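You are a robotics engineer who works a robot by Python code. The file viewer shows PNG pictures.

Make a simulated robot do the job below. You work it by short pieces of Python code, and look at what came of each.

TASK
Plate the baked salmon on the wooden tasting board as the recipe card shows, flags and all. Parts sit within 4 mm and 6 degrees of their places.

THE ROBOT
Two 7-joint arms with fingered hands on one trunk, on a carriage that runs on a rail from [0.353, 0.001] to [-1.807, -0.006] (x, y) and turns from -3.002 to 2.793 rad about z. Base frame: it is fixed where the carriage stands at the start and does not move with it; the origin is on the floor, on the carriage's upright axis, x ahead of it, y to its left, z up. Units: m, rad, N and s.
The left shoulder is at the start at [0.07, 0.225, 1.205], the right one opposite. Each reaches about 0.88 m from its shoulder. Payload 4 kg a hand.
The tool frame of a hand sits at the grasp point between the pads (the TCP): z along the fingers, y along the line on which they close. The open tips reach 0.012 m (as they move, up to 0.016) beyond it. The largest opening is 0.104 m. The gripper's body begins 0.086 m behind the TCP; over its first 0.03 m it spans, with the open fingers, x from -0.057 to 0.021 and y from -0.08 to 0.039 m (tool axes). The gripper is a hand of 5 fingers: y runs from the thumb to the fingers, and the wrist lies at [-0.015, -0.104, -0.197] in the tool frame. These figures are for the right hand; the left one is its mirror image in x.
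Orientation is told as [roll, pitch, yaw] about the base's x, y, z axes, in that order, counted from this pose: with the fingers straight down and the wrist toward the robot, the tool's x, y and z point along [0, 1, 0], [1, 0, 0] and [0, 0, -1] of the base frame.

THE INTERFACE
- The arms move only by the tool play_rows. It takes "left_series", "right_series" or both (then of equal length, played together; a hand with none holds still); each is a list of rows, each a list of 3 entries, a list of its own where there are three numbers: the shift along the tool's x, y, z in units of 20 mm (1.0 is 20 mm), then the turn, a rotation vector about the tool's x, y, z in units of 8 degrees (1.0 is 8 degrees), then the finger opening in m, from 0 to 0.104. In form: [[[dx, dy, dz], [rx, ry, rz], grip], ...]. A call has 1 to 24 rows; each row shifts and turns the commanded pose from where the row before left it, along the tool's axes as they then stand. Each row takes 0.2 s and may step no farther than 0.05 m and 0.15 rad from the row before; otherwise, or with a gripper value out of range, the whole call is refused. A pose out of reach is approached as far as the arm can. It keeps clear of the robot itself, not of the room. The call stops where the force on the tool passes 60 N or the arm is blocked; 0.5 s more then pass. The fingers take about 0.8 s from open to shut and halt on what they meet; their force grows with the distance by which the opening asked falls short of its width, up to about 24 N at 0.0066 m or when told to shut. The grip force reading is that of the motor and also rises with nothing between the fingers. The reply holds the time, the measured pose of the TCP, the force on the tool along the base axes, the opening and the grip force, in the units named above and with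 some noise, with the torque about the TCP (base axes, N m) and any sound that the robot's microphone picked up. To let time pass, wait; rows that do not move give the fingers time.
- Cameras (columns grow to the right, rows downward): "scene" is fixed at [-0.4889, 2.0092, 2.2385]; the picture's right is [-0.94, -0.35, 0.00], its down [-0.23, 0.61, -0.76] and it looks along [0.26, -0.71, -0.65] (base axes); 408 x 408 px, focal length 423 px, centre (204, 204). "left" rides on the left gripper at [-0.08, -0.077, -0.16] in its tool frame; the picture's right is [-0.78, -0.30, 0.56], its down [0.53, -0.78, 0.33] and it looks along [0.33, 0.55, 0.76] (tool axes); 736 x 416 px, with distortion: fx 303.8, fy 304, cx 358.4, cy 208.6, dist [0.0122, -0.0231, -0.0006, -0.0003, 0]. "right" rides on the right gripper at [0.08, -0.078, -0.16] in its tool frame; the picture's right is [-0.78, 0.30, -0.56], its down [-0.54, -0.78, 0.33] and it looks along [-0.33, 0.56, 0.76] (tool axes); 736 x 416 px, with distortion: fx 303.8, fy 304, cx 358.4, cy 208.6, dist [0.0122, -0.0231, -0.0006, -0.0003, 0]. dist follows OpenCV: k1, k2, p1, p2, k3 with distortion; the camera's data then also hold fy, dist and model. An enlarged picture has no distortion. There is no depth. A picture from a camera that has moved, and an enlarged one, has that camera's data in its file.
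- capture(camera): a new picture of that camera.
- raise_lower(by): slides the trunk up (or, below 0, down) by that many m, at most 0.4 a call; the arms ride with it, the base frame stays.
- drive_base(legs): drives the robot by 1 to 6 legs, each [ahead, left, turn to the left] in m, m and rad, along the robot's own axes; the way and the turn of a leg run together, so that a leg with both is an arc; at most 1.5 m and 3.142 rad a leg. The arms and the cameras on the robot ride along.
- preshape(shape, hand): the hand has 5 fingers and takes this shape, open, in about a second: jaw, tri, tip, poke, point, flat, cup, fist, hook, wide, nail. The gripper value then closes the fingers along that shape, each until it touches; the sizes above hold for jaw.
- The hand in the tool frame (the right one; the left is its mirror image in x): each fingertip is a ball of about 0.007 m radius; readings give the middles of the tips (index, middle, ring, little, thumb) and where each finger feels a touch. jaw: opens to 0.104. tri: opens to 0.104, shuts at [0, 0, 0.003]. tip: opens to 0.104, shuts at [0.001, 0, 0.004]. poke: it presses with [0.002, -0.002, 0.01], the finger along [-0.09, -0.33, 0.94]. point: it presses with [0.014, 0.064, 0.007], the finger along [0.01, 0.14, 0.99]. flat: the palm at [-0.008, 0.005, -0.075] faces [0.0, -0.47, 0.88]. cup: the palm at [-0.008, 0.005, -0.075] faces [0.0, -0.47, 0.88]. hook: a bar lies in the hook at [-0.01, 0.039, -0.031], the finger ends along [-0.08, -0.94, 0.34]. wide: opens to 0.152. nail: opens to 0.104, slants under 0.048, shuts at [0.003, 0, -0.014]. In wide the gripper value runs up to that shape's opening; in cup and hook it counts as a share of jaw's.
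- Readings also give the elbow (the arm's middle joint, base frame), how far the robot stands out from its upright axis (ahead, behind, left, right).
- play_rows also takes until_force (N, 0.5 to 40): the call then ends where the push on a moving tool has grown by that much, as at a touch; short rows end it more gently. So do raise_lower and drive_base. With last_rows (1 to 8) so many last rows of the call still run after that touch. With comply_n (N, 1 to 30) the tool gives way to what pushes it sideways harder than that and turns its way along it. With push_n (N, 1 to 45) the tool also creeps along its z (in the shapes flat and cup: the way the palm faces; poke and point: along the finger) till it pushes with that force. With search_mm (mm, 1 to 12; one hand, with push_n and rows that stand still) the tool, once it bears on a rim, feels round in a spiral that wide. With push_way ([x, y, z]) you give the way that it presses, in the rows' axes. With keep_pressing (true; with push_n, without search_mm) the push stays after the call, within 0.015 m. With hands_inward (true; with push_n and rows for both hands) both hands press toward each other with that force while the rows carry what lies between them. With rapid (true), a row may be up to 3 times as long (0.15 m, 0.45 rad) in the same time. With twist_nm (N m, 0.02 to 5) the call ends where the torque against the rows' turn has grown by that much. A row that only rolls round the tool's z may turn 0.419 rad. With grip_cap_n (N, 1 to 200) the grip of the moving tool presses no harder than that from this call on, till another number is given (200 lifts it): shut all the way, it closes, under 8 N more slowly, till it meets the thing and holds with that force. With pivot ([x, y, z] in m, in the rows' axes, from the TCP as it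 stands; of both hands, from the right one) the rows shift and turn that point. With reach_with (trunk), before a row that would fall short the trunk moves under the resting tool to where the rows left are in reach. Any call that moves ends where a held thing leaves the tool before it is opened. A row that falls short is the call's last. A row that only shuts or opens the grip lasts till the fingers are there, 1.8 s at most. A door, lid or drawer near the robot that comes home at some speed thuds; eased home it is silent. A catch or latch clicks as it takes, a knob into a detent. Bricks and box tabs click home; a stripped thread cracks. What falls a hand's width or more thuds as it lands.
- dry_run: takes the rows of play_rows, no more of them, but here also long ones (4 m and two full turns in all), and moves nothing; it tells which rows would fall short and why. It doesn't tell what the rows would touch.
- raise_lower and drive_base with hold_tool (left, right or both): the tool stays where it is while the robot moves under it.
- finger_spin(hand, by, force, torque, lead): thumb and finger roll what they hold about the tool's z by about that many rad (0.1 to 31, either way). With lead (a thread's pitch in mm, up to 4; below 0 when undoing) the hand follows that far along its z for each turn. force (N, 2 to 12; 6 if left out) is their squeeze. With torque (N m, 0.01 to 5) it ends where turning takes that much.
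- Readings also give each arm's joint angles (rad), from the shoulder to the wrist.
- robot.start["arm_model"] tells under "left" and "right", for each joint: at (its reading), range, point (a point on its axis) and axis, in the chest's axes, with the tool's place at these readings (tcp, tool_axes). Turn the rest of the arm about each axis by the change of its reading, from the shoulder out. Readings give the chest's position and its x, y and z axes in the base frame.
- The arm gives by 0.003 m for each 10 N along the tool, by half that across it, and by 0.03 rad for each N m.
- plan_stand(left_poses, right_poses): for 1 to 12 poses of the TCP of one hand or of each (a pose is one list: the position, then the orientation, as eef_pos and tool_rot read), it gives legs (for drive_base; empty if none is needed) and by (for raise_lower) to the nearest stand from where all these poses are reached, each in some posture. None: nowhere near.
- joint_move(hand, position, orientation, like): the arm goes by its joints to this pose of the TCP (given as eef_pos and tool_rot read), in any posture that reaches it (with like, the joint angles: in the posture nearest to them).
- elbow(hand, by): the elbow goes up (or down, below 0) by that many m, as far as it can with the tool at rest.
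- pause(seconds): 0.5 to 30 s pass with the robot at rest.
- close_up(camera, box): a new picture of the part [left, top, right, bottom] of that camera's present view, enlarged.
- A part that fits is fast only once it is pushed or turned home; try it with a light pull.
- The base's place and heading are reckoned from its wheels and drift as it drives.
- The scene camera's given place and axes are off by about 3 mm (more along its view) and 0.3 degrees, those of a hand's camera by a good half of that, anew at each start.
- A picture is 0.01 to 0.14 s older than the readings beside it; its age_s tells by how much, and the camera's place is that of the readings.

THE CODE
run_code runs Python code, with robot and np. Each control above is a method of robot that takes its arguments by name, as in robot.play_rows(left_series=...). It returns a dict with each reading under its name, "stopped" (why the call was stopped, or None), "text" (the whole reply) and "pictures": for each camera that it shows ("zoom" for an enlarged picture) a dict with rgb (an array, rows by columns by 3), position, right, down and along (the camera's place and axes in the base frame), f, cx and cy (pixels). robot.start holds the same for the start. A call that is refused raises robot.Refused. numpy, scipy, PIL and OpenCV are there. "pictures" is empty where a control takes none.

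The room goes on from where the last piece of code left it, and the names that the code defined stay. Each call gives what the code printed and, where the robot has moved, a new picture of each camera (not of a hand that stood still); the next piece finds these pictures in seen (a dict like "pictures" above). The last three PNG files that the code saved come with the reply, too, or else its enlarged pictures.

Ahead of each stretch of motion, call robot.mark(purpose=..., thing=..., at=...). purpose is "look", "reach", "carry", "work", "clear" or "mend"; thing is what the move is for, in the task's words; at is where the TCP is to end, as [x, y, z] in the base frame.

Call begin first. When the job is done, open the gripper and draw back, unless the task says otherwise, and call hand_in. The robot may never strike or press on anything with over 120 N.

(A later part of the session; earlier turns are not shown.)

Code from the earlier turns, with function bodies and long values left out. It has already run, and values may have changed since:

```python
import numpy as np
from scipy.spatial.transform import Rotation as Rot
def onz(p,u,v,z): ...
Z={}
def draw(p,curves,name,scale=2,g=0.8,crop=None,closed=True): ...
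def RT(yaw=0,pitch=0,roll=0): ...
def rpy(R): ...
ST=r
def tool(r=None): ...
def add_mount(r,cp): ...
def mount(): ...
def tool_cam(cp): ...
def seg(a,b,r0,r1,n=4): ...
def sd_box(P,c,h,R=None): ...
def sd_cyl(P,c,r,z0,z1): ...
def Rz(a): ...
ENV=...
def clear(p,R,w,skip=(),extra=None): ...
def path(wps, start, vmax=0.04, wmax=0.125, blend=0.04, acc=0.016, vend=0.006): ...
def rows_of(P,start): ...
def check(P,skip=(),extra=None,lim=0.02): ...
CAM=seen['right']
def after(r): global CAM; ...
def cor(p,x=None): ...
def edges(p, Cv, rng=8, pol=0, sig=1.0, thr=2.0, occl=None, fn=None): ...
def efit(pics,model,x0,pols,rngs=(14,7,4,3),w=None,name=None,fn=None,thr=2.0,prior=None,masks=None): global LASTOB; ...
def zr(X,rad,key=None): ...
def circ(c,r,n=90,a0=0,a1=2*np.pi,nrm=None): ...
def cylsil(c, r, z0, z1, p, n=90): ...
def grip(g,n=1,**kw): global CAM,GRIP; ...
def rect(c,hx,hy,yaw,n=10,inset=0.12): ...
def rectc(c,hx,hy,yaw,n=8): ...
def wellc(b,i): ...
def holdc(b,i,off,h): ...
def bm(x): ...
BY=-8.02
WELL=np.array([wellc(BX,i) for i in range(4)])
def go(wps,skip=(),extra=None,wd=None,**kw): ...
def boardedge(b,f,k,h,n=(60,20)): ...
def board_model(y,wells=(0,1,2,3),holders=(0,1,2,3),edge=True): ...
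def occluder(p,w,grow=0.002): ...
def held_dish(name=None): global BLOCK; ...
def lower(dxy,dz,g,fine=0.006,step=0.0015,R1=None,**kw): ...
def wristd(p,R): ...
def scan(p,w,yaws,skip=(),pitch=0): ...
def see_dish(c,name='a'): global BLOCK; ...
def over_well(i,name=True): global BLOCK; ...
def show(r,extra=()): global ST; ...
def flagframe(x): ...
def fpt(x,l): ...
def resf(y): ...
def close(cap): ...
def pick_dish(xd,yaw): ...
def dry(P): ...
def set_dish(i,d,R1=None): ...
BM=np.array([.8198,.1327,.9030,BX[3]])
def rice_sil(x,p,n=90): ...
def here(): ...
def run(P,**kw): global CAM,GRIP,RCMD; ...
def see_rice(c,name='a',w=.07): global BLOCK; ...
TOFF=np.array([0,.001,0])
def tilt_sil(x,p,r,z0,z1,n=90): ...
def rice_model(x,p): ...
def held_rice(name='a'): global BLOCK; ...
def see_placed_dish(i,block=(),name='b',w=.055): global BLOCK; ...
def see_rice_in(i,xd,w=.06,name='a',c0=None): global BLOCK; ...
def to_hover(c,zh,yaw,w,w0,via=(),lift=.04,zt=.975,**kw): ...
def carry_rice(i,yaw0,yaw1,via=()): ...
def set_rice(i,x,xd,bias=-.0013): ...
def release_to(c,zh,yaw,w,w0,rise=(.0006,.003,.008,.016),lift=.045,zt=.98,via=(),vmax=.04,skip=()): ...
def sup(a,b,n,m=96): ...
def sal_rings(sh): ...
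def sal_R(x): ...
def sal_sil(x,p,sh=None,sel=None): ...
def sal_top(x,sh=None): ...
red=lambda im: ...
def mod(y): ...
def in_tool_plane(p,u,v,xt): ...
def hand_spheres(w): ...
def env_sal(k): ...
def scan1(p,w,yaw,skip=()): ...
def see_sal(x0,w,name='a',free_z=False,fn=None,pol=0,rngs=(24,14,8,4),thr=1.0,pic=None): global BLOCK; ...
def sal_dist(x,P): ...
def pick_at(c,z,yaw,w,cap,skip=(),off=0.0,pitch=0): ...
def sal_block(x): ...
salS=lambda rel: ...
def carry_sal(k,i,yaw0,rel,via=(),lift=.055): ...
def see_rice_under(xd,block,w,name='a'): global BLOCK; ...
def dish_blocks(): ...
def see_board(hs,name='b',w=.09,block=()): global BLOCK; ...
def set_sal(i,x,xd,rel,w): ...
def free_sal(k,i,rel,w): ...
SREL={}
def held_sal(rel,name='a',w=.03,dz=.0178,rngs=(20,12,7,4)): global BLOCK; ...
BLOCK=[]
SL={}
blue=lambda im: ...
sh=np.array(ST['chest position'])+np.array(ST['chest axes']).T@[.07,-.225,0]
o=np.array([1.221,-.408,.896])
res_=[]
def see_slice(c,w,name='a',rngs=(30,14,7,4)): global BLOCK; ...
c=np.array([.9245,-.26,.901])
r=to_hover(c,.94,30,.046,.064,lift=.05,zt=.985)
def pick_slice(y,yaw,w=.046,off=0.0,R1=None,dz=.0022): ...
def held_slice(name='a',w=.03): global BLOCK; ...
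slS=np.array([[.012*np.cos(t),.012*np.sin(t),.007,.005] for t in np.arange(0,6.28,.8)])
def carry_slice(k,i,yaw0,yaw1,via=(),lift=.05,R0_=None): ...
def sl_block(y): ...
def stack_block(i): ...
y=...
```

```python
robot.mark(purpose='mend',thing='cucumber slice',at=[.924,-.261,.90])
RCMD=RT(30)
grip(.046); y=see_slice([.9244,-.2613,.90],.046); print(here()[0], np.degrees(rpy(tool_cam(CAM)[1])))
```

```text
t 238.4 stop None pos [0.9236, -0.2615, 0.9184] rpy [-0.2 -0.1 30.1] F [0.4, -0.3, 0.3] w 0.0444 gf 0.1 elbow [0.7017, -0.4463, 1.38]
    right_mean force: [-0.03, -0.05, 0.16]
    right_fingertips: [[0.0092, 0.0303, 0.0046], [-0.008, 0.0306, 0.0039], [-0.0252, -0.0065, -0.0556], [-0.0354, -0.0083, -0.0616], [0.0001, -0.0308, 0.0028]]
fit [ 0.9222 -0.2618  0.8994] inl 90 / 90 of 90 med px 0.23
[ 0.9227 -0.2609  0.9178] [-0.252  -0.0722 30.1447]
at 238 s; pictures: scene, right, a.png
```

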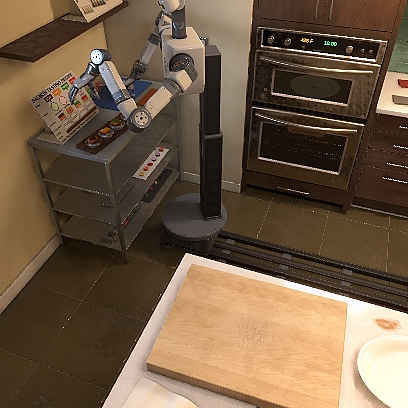

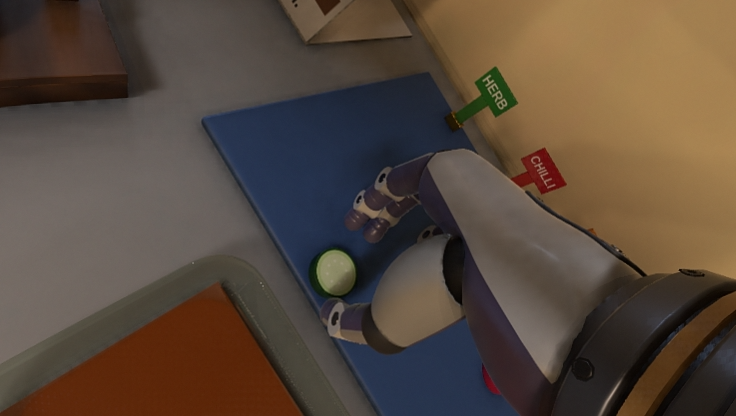

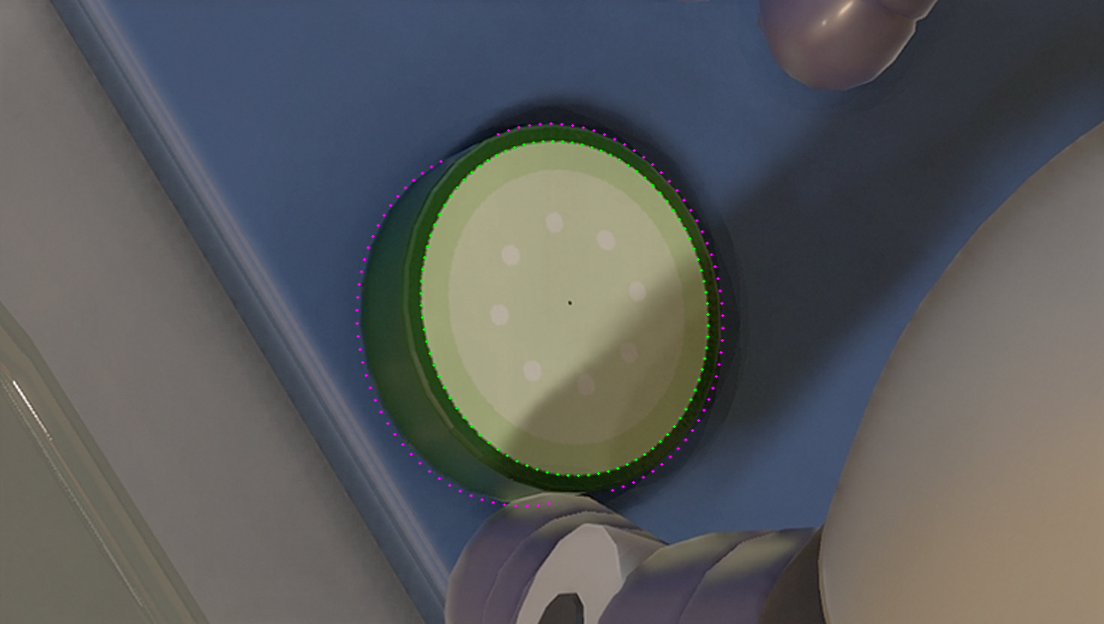

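```python
RIN=.0155
def see_slice(c,w,name='a',rngs=(30,14,7,4)):
    global BLOCK
    BLOCK=[]; p=zr(np.array(c)-[0,0,.003],.03)
    y=efit(p,lambda y:[circ(y,RIN)],c,[1],rngs=rngs,thr=1.5,fn=blue,w=w)
    if name: draw(p,[circ(y,RIN),cylsil(y,.0169,y[2]-.009,y[2],p)],name,1.5,.7)
    return y
def held_slice(name='a',w=.03):
    global BLOCK
    BLOCK=[]; tp,R=tool_cam(CAM); c=tp+R@[0,-.001,.002]; p=zr(c,.03)
    y=efit(p,lambda y:[circ(y,RIN)],c,[1],rngs=(30,14,7),thr=1.5,fn=blue,w=w)
    y=efit(p,lambda y:[circ(y[:3],RIN,nrm=[y[3],y[4],1])],[*y,0,0],[1],rngs=(5,3),thr=1.5,fn=blue,w=w)
    if name: draw(p,[circ(y[:3],RIN,nrm=[y[3],y[4],1])],name,1.5,.7)
    print('slice in tool',R.T@(y[:3]-tp),'tilt',np.degrees(y[3:]).round(1)); return y
def touch_down(y,yaw,w=.046,off=0.0,R1=None,dz=-.002):
    R=RT(yaw) if R1 is None else R1; q=y+[0,0,dz]-R@TOFF+off*R[:,1]; p0=here()[0]
    r=lower((q-p0)[:2],q[2]-p0[2],w,R1=R,fine=.007,step=.0012,until_force=2.0)
    h=here()[0][2]-y[2]; print('   tool over top (hover frame)',h); return r,h
y=see_slice(y,.046,None)
r,h=touch_down(y,30); y2=see_slice(y,.046,'a'); tp,R=tool_cam(CAM); print('slice in tool',R.T@(y2-tp), ST['right_fingertips'])
```

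```text
fit [ 0.9237 -0.2622  0.8971] inl 90 / 90 of 90 med px 0.23
t 240.6 stop stopped in row 8 (right hand): the force on the tool changed by as much as  pos [0.9244, -0.2639, 0.9014] rpy [-0.1 -0.1 30.1] F [-0.1, 0.3, 0.0] w 0.0443 gf 0.1 elbow [0.7179, -0.4347, 1.3714]
   err mm [-0.8 -1.4  5.4] deg [-0.12 -0.18  0.04]
   tool over top (hover frame) 0.003427084335754227
fit [ 0.9226 -0.263   0.8979] inl 90 / 90 of 90 med px 0.23
slice in tool [0.0007 0.001  0.0027] [[0.0092, 0.0303, 0.0046], [-0.008, 0.0306, 0.0039], [-0.0252, -0.0065, -0.0556], [-0.0354, -0.0083, -0.0616], [0.0001, -0.0308, 0.0028]]
at 241 s; pictures: scene, right, a.png
```

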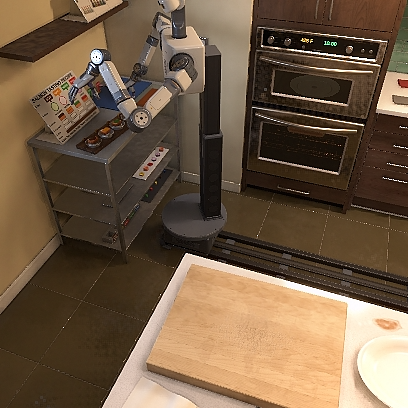

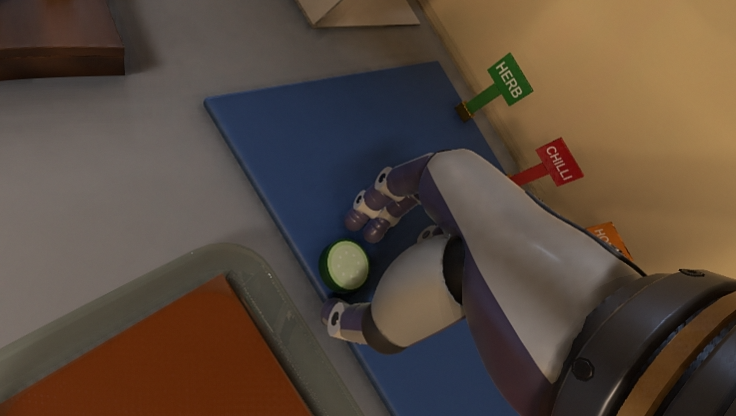

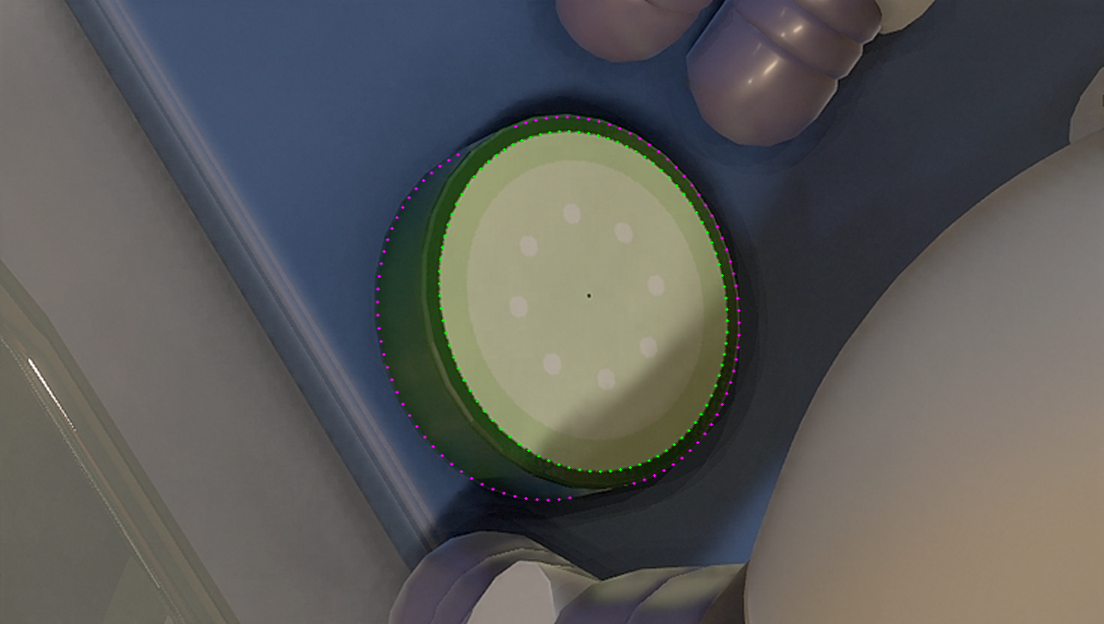

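```python
def touches(r):
    t=r.get('right_touch'); 
    if isinstance(t,str):
        import re; t=[list(map(float,m.split(','))) for m in re.findall(r'\[([^\[\]]+)\]',t)]
    return [a for a in (t or []) if isinstance(a,(list,tuple)) and len(a)==3]
def carry_slice(k,i,yaw0,yaw1,via=(),lift=.05):
    robot.mark(purpose='carry',thing=k+' slice',at=[*WELL[i][:2],0.955])
    p0,Rr,_=here(); q=wellc(BM,i); P=[(p0+[0,0,z],Rr,0) for z in(.003,.009)]
    P+=path([(p0+[0,0,lift],RT(yaw0),0)]+list(via)+[([q[0],q[1],.995],RT(yaw1),0),([q[0],q[1],.973],RT(yaw1),0)],P[-1],vmax=.04,acc=.014,wmax=.14)
    check([(a,b,.03) for a,b,g in P],extra=slS)
    if dry(P): r=run(P); return not r['stopped']
r=close(4); T_=touches(r); print(T_); held_slice('c')
if len(T_)==3 and max(a[2] for a in T_)<.006:
    if carry_slice('cucumber',0,30,20,[([.90,-.12,1.0],RT(28),0),([.86,.12,1.0],RT(22),0)],lift=.06):
        y=held_slice(); xd=see_placed_dish(0,sl_block(y)+stack_block(0),w=.03); print('dish - slice',xd-y[:3])
```

```text
t 241.7 stop None pos [0.9244, -0.2638, 0.9015] rpy [-0.1 -0.1 30.1] F [-1.4, 0.4, 2.0] w 0.0268 gf 2.7 elbow [0.7179, -0.4347, 1.3714]
    right_mean force: [0.03, 0.12, 1.18]
    right_fingertips: [[0.0089, 0.0187, 0.0037], [-0.0075, 0.0202, 0.0044], [-0.0251, -0.0073, -0.0568], [-0.0363, -0.0075, -0.0637], [-0.0007, -0.0235, 0.0028]]
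    right_touch: [[0.0084, 0.0162, 0.0056], [-0.0062, 0.0139, 0.0041], -, -, [0.0002, -0.0175, 0.0031]]
t 242.3 stop None pos [0.9244, -0.2639, 0.9013] rpy [-0.2 -0.1 30.1] F [-1.0, 1.0, 0.6] w 0.0269 gf 2.9 elbow [0.7179, -0.4347, 1.3714]
    right_mean force: [-0.27, -0.26, 0.34]
    right_fingertips: [[0.0092, 0.0198, 0.0037], [-0.0075, 0.0202, 0.0044], [-0.0238, -0.0068, -0.0598], [-0.0366, -0.0068, -0.0659], [-0.0011, -0.0243, 0.0031]]
    right_touch: [[0.0068, 0.015, 0.0041], [-0.0061, 0.0137, 0.0042], -, -, [-0.0003, -0.0183, 0.0031]]
[[0.0068, 0.015, 0.0041], [-0.0061, 0.0137, 0.0042], [-0.0003, -0.0183, 0.0031]]
fit [ 0.9224 -0.2638  0.8979] inl 73 / 73 of 90 med px 0.23
fit [ 0.9224 -0.2638  0.8978  0.0006  0.0044] inl 73 / 73 of 90 med px 0.21
slice in tool [-0.0001  0.0004  0.0029] tilt [0.  0.2]
22 rows; near: {'table': (7, 0), 'mat': (1, 0), 'tr_far': (17, 0), 'P0': (18, 21)}
every row is in reach | wrist 0.330..0.499
t 247.2 stop None pos [0.8444, 0.297, 0.9715] rpy [ 0.2 -0.1 20. ] F [0.6, -0.4, 0.1] w 0.0254 gf 4.2 elbow [0.8194, -0.0643, 1.2131]
    right_touch: [[0.0071, 0.0146, 0.0047], [-0.006, 0.0153, 0.0038], -, -, [-0.001, -0.0171, 0.0043]]
   err mm [ 1.9  1.  -0.5] deg [ 0.14 -0.14 -0.01]
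fit [0.8449 0.2975 0.9703] inl 71 / 74 of 90 med px 0.49
fit [ 0.8456  0.2971  0.9691 -0.0135  0.0209] inl 71 / 71 of 90 med px 0.15
slice in tool [-0.0002  0.0008  0.0035] tilt [-0.8  1.2]
fit [0.8454 0.2963 0.9218] inl 78 / 78 of 120 med px 0.01
dish - slice [-0.0002 -0.0008 -0.0473]
at 247 s; pictures: scene, right, c.png, a.png, b.png
```

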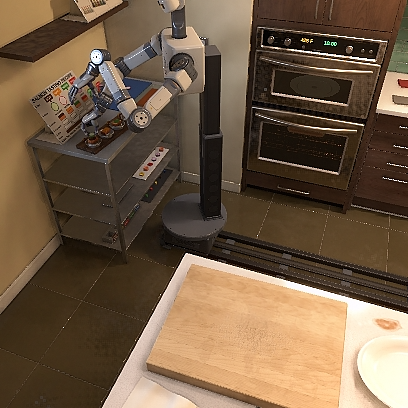

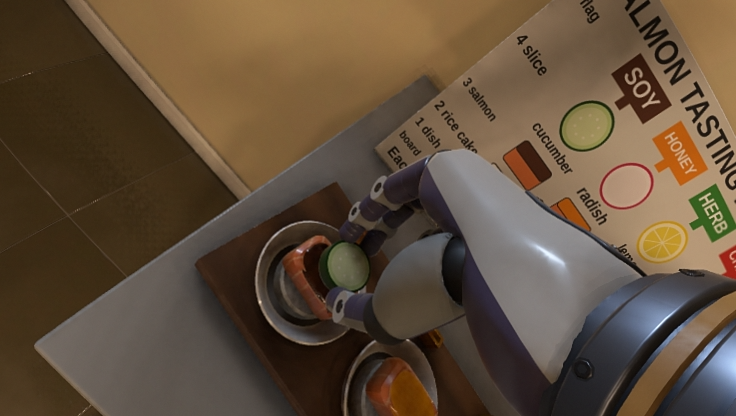

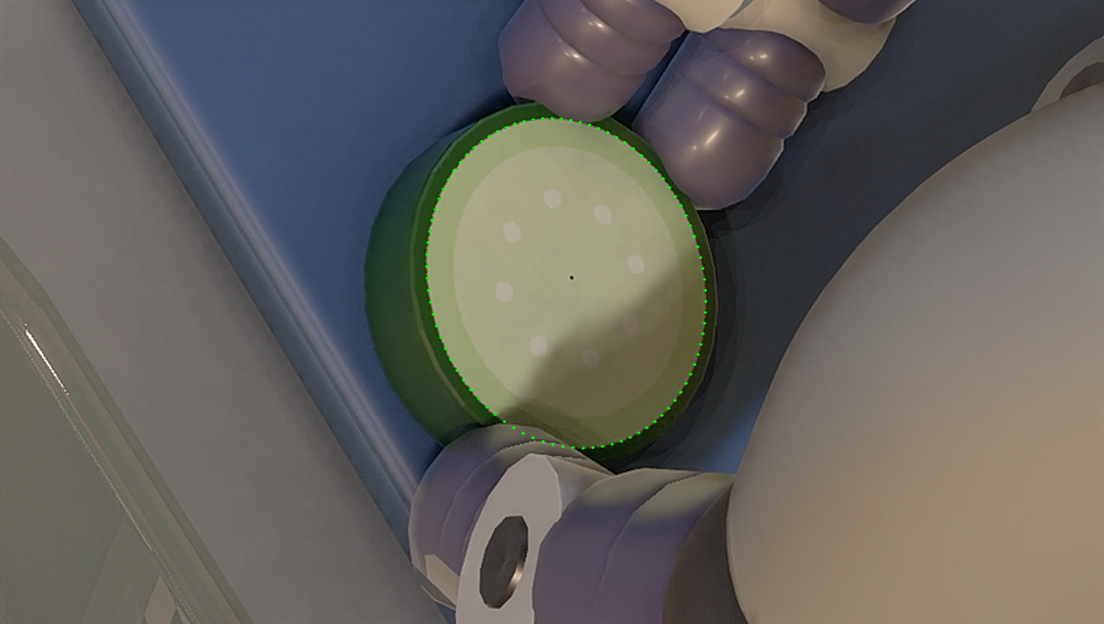

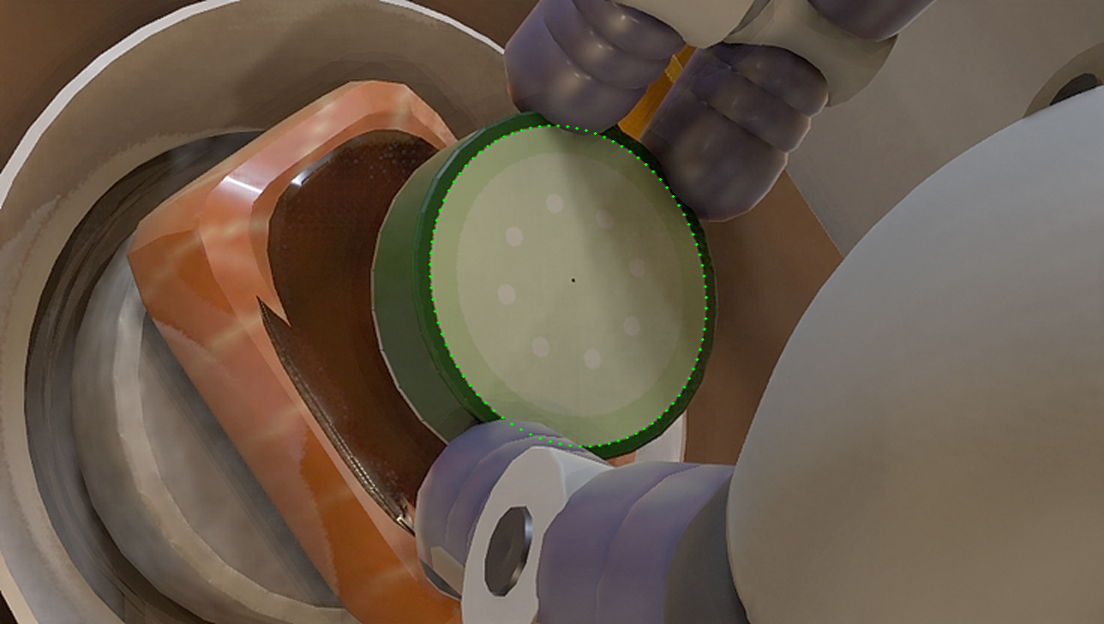

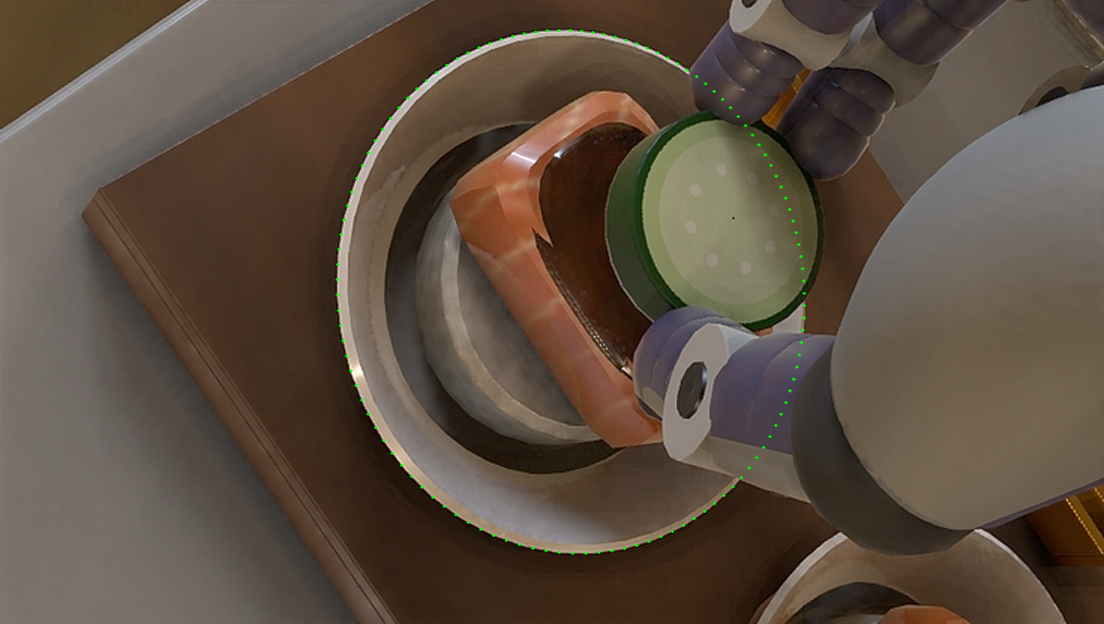

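```python
def set_slice(k,i,y,xd):
    aim=SREL[i]; dxy=xd[:2]+aim-y[:2]
    r=lower(dxy,xd[2]+.022+.009-y[2]-.002,0,fine=.005,step=.00125,until_force=1.8)
    y=held_slice('a'); xd=see_placed_dish(i,sl_block(y)+stack_block(i),w=.03,name=None); e=y[:2]-xd[:2]-aim; print('off aim mm',(e*1000).round(1),'top - rim',y[2]-xd[2])
    if np.linalg.norm(e)>.002 or y[2]-xd[2]>.0335: return False
    robot.mark(purpose='clear',thing=k+' slice',at=[*WELL[i][:2],0.995]); grip(.046)
    y=held_slice('c',w=.046); xd=see_placed_dish(i,sl_block(y)+stack_block(i),w=.046,name=None); print('released: slice - salmon mm',((y[:2]-xd[:2]-aim)*1000).round(1),'top - rim',y[2]-xd[2])
    ENV['Q%d'%i]=('cyl',wellc(BM,i)[:2],.017,.94,.953); return True
if set_slice('cucumber',0,y,xd):
    c=np.array([1.012,-.423,.898]); robot.mark(purpose='reach',thing='radish slice',at=[c[0],c[1],.901])
    r=to_hover(c,.935,10,.046,.046,lift=.04,zt=.985,via=[([.90,0,1.005],RT(17),.046)])
    if r: y=see_slice(c,.046,'b')
```

```text
t 249.0 stop None pos [0.8436, 0.2942, 0.9518] rpy [ 0.1 -0.2 20. ] F [-0.1, -1.1, 0.7] w 0.0254 gf 3.7 elbow [0.8153, -0.0648, 1.2079]
    right_touch: [[0.007, 0.016, 0.005], [-0.0055, 0.0148, 0.0038], -, -, [-0.0003, -0.0173, 0.0042]]
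   err mm [ 0.2 -0.9 -1.2] deg [ 0.13 -0.06 -0.11]
fit [0.8449 0.2949 0.9499] inl 72 / 72 of 90 med px 0.22
fit [ 0.845   0.2948  0.9498 -0.0013  0.0047] inl 71 / 71 of 90 med px 0.20
slice in tool [-0.0003  0.0008  0.0033] tilt [-0.1  0.3]
fit [0.8449 0.2961 0.9218] inl 80 / 81 of 120 med px 0.02
off aim mm [ 0.7 -0.7] top - rim 0.02793045106755432
t 250.6 stop None pos [0.8435, 0.2943, 0.9517] rpy [ 0.1 -0.2 20. ] F [-0.5, -0.4, 0.2] w 0.0446 gf 0.0 elbow [0.8153, -0.0648, 1.2079]
    right_mean force: [0.15, -0.08, 0.12]
    right_fingertips: [[0.0096, 0.0304, 0.0053], [-0.0086, 0.0299, 0.0036], [-0.0239, -0.0069, -0.057], [-0.0367, -0.0073, -0.0632], [-0.0006, -0.0313, 0.0032]]
fit [0.8444 0.2948 0.95  ] inl 90 / 90 of 90 med px 0.24
fit [0.8445 0.2948 0.9499 0.0007 0.0033] inl 90 / 90 of 90 med px 0.12
slice in tool [-0.0003  0.0004  0.0032] tilt [0.  0.2]
fit [0.8449 0.2962 0.9218] inl 78 / 79 of 120 med px 0.01
released: slice - salmon mm [ 0.2 -0.8] top - rim 0.0280833053963232
24 rows; near: {'P0': (10, 0), 'Q0': (7, 0)}
every row is in reach | wrist 0.343..0.550
t 255.8 stop None pos [1.0121, -0.4219, 0.9367] rpy [-0.1  0.1  9.9] F [-0.5, -0.5, -1.0] w 0.0444 gf 0.1 elbow [0.721, -0.4318, 1.3921]
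   err mm [0.3 0.6 2.7] deg [-0.16  0.05 -0.08]
fit [ 1.0131 -0.4254  0.898 ] inl 80 / 80 of 90 med px 0.23
at 256 s; pictures: scene, right, a.png, c.png, b.png
```

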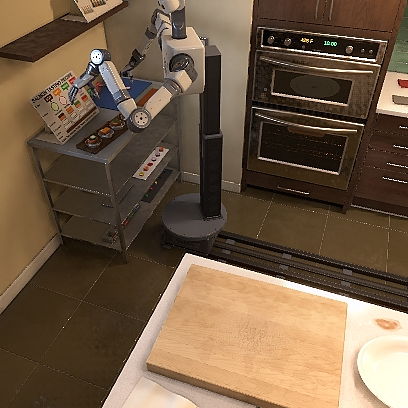

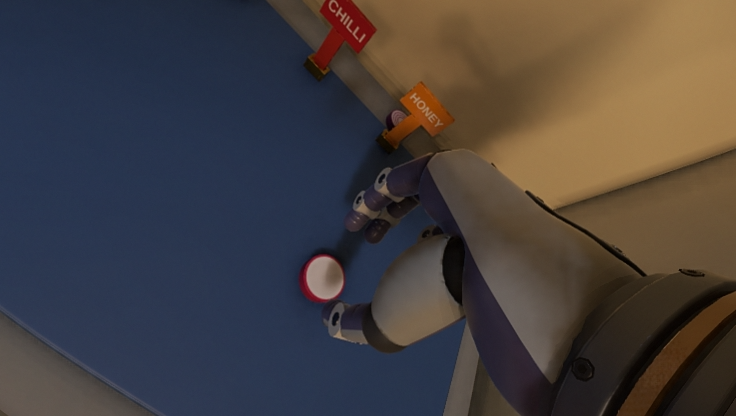

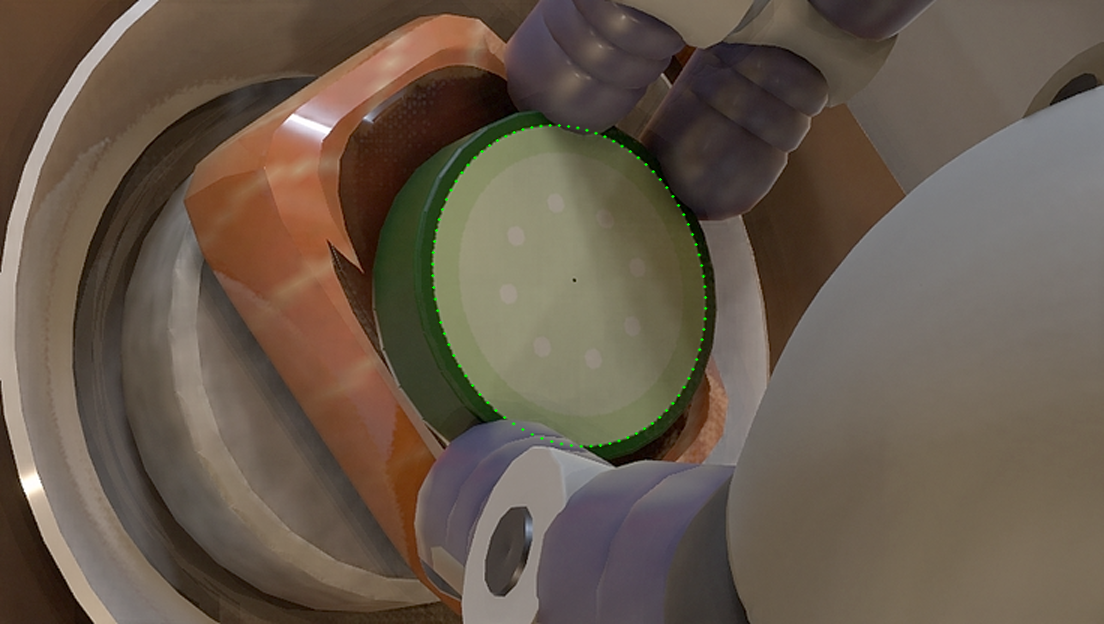

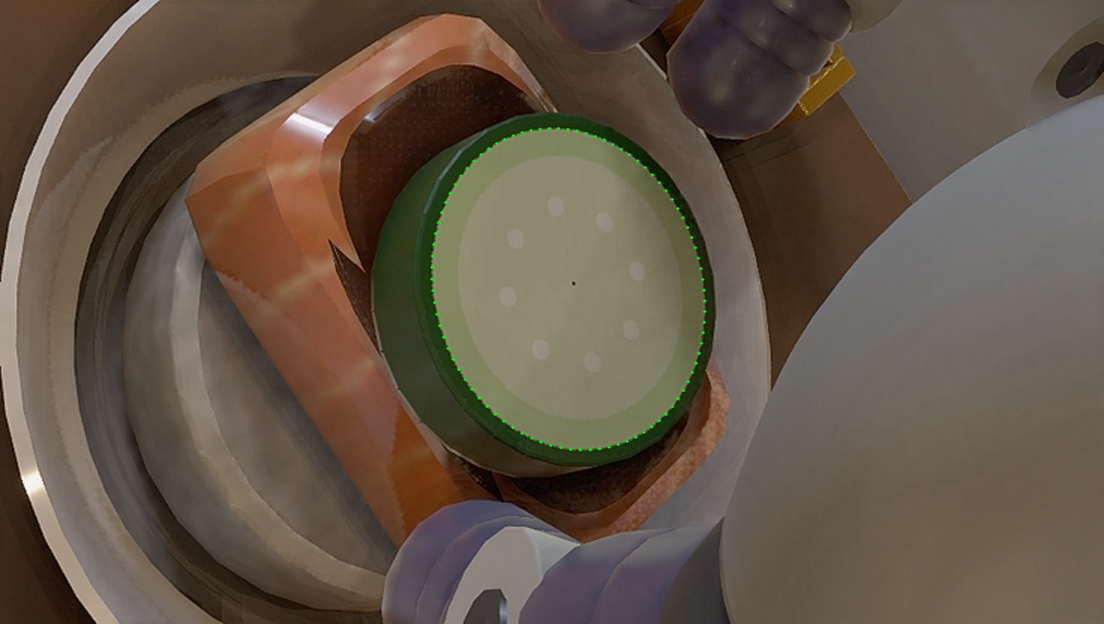

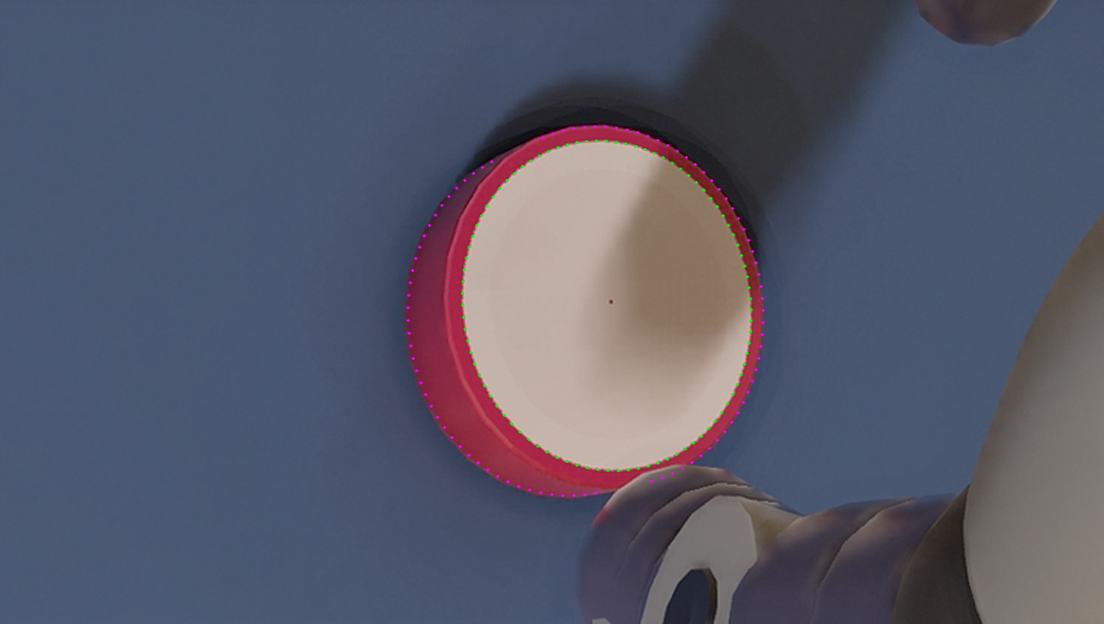

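```python
def take_slice(y,yaw,**kw):
    r,h=touch_down(y,yaw,**kw)
    y2=see_slice(y,kw.get('w',.046),None); tp,R=tool_cam(CAM); t=R.T@(y2-tp); print('slice in tool',t)
    if t[2]>.004: return False
    r=close(4); T_=touches(r); held_slice('c'); return len(T_)==3 and np.median([a[2] for a in T_])<.0055
def check_stack(i,name='b'):
    global BLOCK
    xd=see_placed_dish(i,sl_block(np.r_[wellc(BM,i)[:2],.952])+stack_block(i),name=None,w=.03)
    y=see_slice(xd+[0,0,.029],.03,name); print('stack',i,'slice - dish',y-xd); return y,xd
if take_slice(y,10):
    del ENV['rad']
    if carry_slice('radish',1,10,15,[([.93,-.22,1.0],RT(12),0),([.85,.03,1.005],RT(15),0)],lift=.06):
        y=held_slice(); xd=see_placed_dish(1,sl_block(y)+stack_block(1),w=.03,name=None); print('dish - slice',xd-y[:3]); check_stack(0)
```

```text
t 258.4 stop stopped in row 11 (right hand): the force on the tool changed by as much as pos [1.0119, -0.4262, 0.9003] rpy [-0.2  0.1  9.9] F [0.8, -0.5, 0.1] w 0.0459 gf 0.1 elbow [0.7374, -0.4237, 1.3631]
   err mm [1.  0.9 3.7] deg [-0.2  -0.03 -0.11]
   tool over top (hover frame) 0.0017136151966622437
fit [ 1.0143 -0.4235  0.897 ] inl 90 / 90 of 90 med px 0.24
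slice in tool [0.001  0.0014 0.0027]
t 259.4 stop None pos [1.0121, -0.4261, 0.9008] rpy [-0.2  0.1  9.9] F [0.7, 0.9, 0.0] w 0.0247 gf 4.2 elbow [0.7374, -0.4237, 1.3631]
    right_mean force: [0.02, 0.04, 0.37]
    right_fingertips: [[0.0097, 0.0207, 0.0049], [-0.0093, 0.0191, 0.0041], [-0.0252, -0.0077, -0.0548], [-0.0368, -0.0081, -0.062], [-0.0006, -0.0244, 0.0037]]
    right_touch: [[0.0074, 0.0147, 0.0046], [-0.0058, 0.0137, 0.0041], -, -, [0.0, -0.0184, 0.004]]
fit [ 1.0137 -0.4235  0.8969] inl 72 / 72 of 90 med px 0.20
fit [ 1.0137 -0.4235  0.8969 -0.0017 -0.0005] inl 72 / 72 of 90 med px 0.03
slice in tool [0.001  0.0007 0.0032] tilt [-0.1 -0. ]
24 rows; near: {'table': (6, 0), 'mat': (0, 0), 'P1': (18, 23)}
every row is in reach | wrist 0.309..0.566
t 264.7 stop None pos [0.8243, 0.185, 0.9719] rpy [-0.3  0.1 15.1] F [0.4, 0.0, -0.5] w 0.0272 gf 3.9 elbow [0.8581, -0.1241, 1.281]
    right_touch: [[0.0089, 0.0159, 0.004], [-0.0062, 0.0151, 0.003], -, -, [0.001, -0.0172, 0.0021]]
   err mm [-3.2 -1.1 -0.8] deg [-0.22 -0.05  0.13]
fit [0.8244 0.188  0.9709] inl 63 / 77 of 90 med px 0.66
fit [ 0.8254  0.1875  0.9693 -0.0092  0.0342] inl 73 / 73 of 90 med px 0.07
slice in tool [0.0011 0.0014 0.0029] tilt [-0.5  2. ]
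fit [0.827  0.187  0.9217] inl 78 / 78 of 120 med px 0.01
dish - slice [ 0.0016 -0.0005 -0.0476]
fit [0.8441 0.2967 0.9217] inl 120 / 120 of 120 med px 0.02
fit [0.844  0.2961 0.9493] inl 90 / 90 of 90 med px 0.25
stack 0 slice - dish [-0.0002 -0.0006  0.0276]
at 265 s; pictures: scene, right, c.png, a.png, b.png
```

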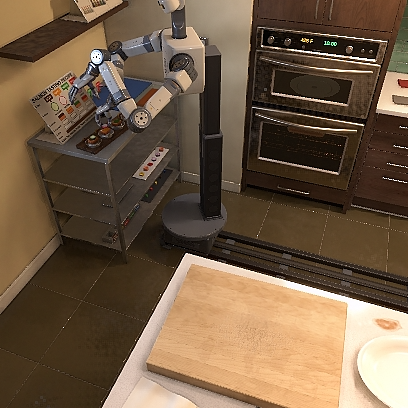

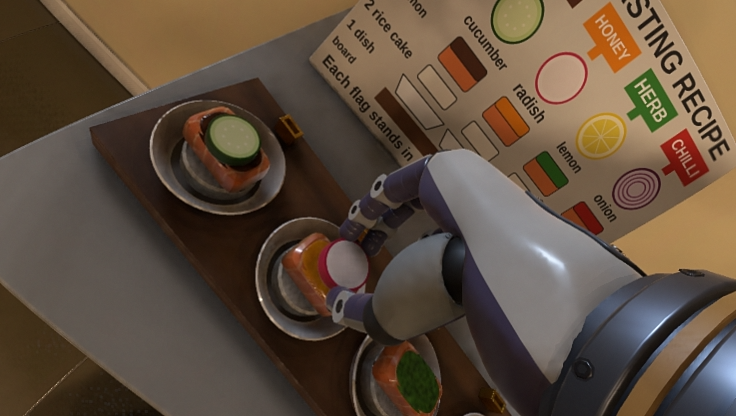

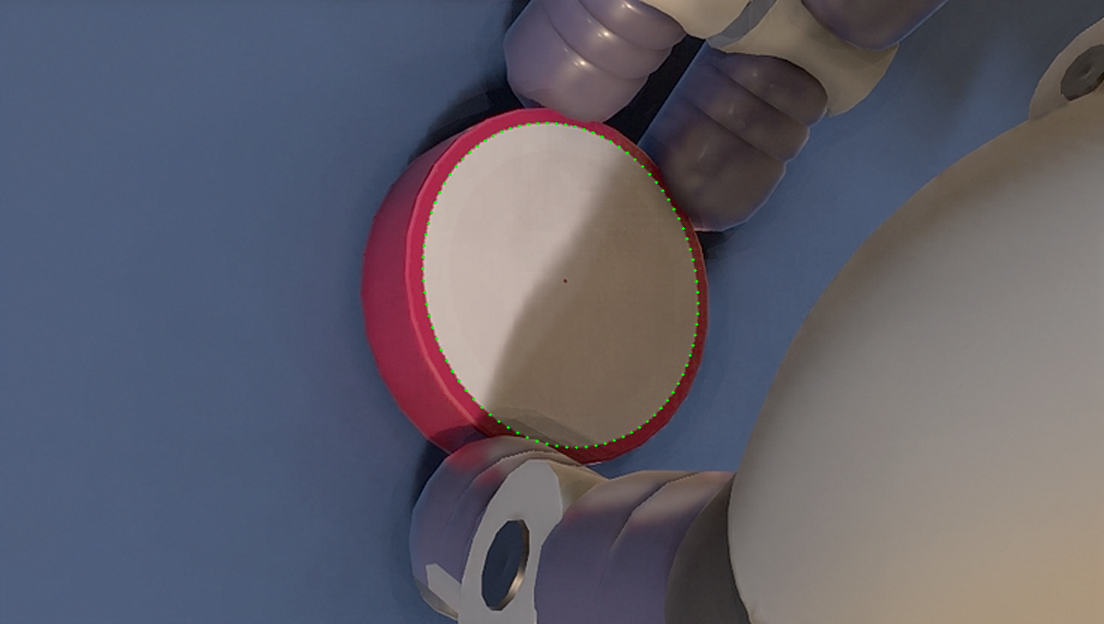

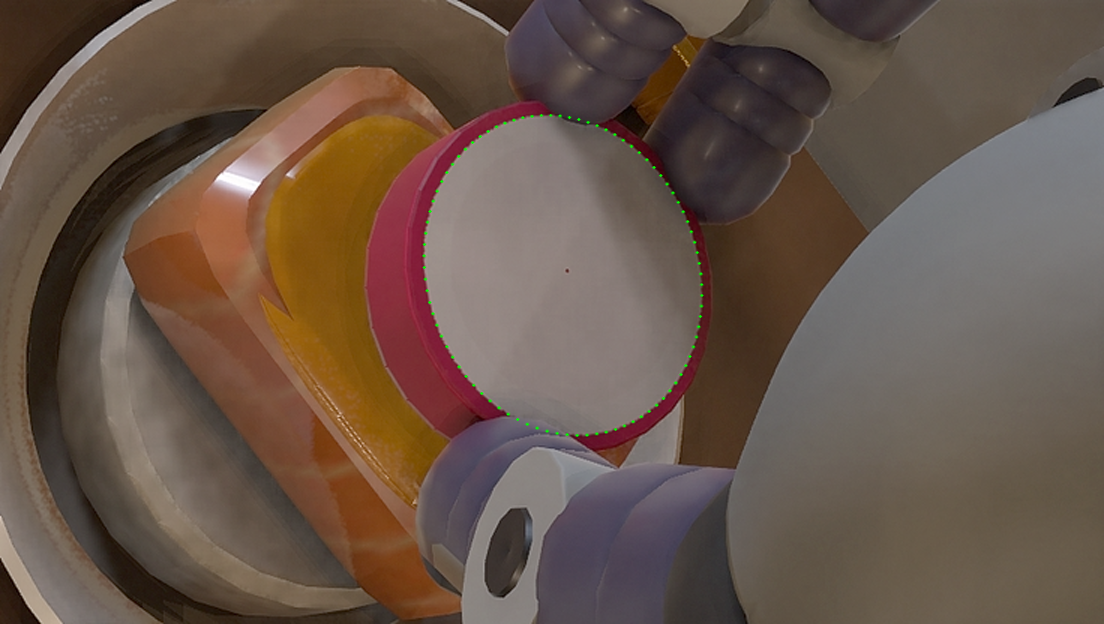

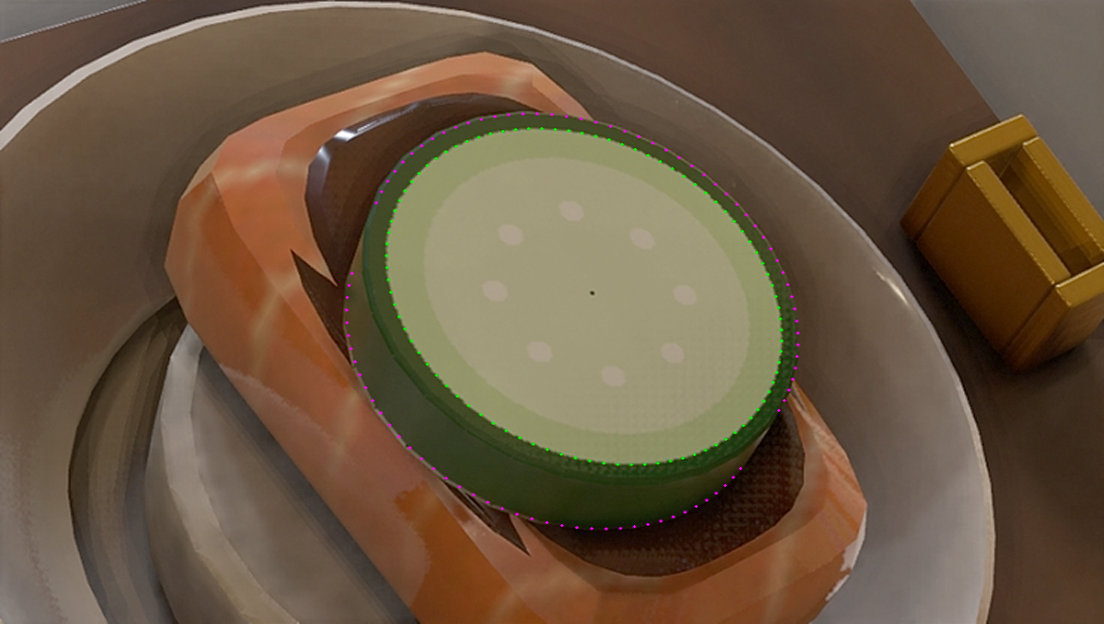

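```python
RIN=.0154
y=held_slice(None)
def set_slice(k,i,y,xd):
    aim=SREL[i]; dxy=xd[:2]+aim-y[:2]
    r=lower(dxy,xd[2]+.029-y[2]-.0012,0,fine=.005,step=.00125,until_force=1.8)
    y=held_slice('a'); xd=see_placed_dish(i,sl_block(y)+stack_block(i),w=.03,name=None); e=y[:2]-xd[:2]-aim; print('off aim mm',(e*1000).round(1),'top - rim',y[2]-xd[2])
    if np.linalg.norm(e)>.002 or y[2]-xd[2]>.031: return False
    robot.mark(purpose='clear',thing=k+' slice',at=[*WELL[i][:2],0.995]); grip(.046)
    y=held_slice('c',w=.046); xd=see_placed_dish(i,sl_block(y)+stack_block(i),w=.046,name=None); print('released: slice - salmon mm',((y[:2]-xd[:2]-aim)*1000).round(1),'top - rim',y[2]-xd[2])
    ENV['Q%d'%i]=('cyl',wellc(BM,i)[:2],.017,.94,.952); return True
if set_slice('radish',1,y,xd):
    c=np.array([.7378,-.155,.8925]); robot.mark(purpose='reach',thing='lemon slice',at=[c[0],c[1],.895])
    r=to_hover(c,.932,60,.046,.046,lift=.04,zt=.975,via=[([.78,-.05,.995],RT(45),.046)])
    if r: y=see_slice(c,.046,'b')
```

```text
fit [0.8238 0.1883 0.9719] inl 64 / 79 of 90 med px 0.67
fit [ 0.8248  0.1878  0.9703 -0.0092  0.0355] inl 76 / 76 of 90 med px 0.09
slice in tool [0.0016 0.0009 0.0019] tilt [-0.5  2. ]
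t 266.7 stop None pos [0.8273, 0.1852, 0.9541] rpy [-0.3  0.1 15.1] F [-0.4, 0.9, 0.0] w 0.0261 gf 3.8 elbow [0.8574, -0.1257, 1.271]
    right_touch: [[0.0063, 0.0168, 0.0046], [-0.0059, 0.015, 0.0035], -, -, [-0.0004, -0.0165, 0.0042]]
   err mm [ 1.7 -0.2  1.5] deg [-0.22 -0.08  0.07]
fit [0.8279 0.1872 0.9516] inl 76 / 78 of 90 med px 0.29
fit [ 0.8284  0.187   0.9508 -0.004   0.0183] inl 76 / 76 of 90 med px 0.07
slice in tool [0.0012 0.0011 0.0021] tilt [-0.2  1. ]
fit [0.8273 0.1862 0.9216] inl 81 / 81 of 120 med px 0.22
off aim mm [1.6 0.2] top - rim 0.02920763635279011
t 267.9 stop None pos [0.8274, 0.185, 0.9541] rpy [-0.3  0.1 15.1] F [-0.1, 0.1, -0.2] w 0.0448 gf 0.0 elbow [0.8571, -0.1267, 1.2717]
    right_mean force: [0.03, 0.13, -0.04]
    right_fingertips: [[0.0085, 0.0294, 0.0055], [-0.009, 0.0295, 0.0042], [-0.0253, -0.0063, -0.0553], [-0.0358, -0.0087, -0.0618], [0.0005, -0.0306, 0.0034]]
fit [0.8282 0.1868 0.9509] inl 90 / 90 of 90 med px 0.24
fit [ 0.8283  0.1868  0.9507 -0.0011  0.0048] inl 90 / 90 of 90 med px 0.02
slice in tool [0.0013 0.0009 0.0023] tilt [-0.1  0.3]
fit [0.8274 0.1863 0.9217] inl 79 / 80 of 120 med px 0.23
released: slice - salmon mm [ 1.5 -0. ] top - rim 0.02902173457486823
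14 rows; near: {'P1': (10, 0), 'Q1': (8, 0)}
every row is in reach | wrist 0.268..0.419
t 271.2 stop None pos [0.7379, -0.1548, 0.9307] rpy [-0.1 -0.1 60. ] F [-0.2, -0.3, -0.2] w 0.0451 gf 0.1 elbow [0.7039, -0.4453, 1.3836]
   err mm [-0.3  0.8 -2.5] deg [-0.01 -0.1   0.05]
fit [ 0.7375 -0.1529  0.8895] inl 90 / 90 of 90 med px 0.21
at 271 s; pictures: scene, right, a.png, c.png, b.png
```

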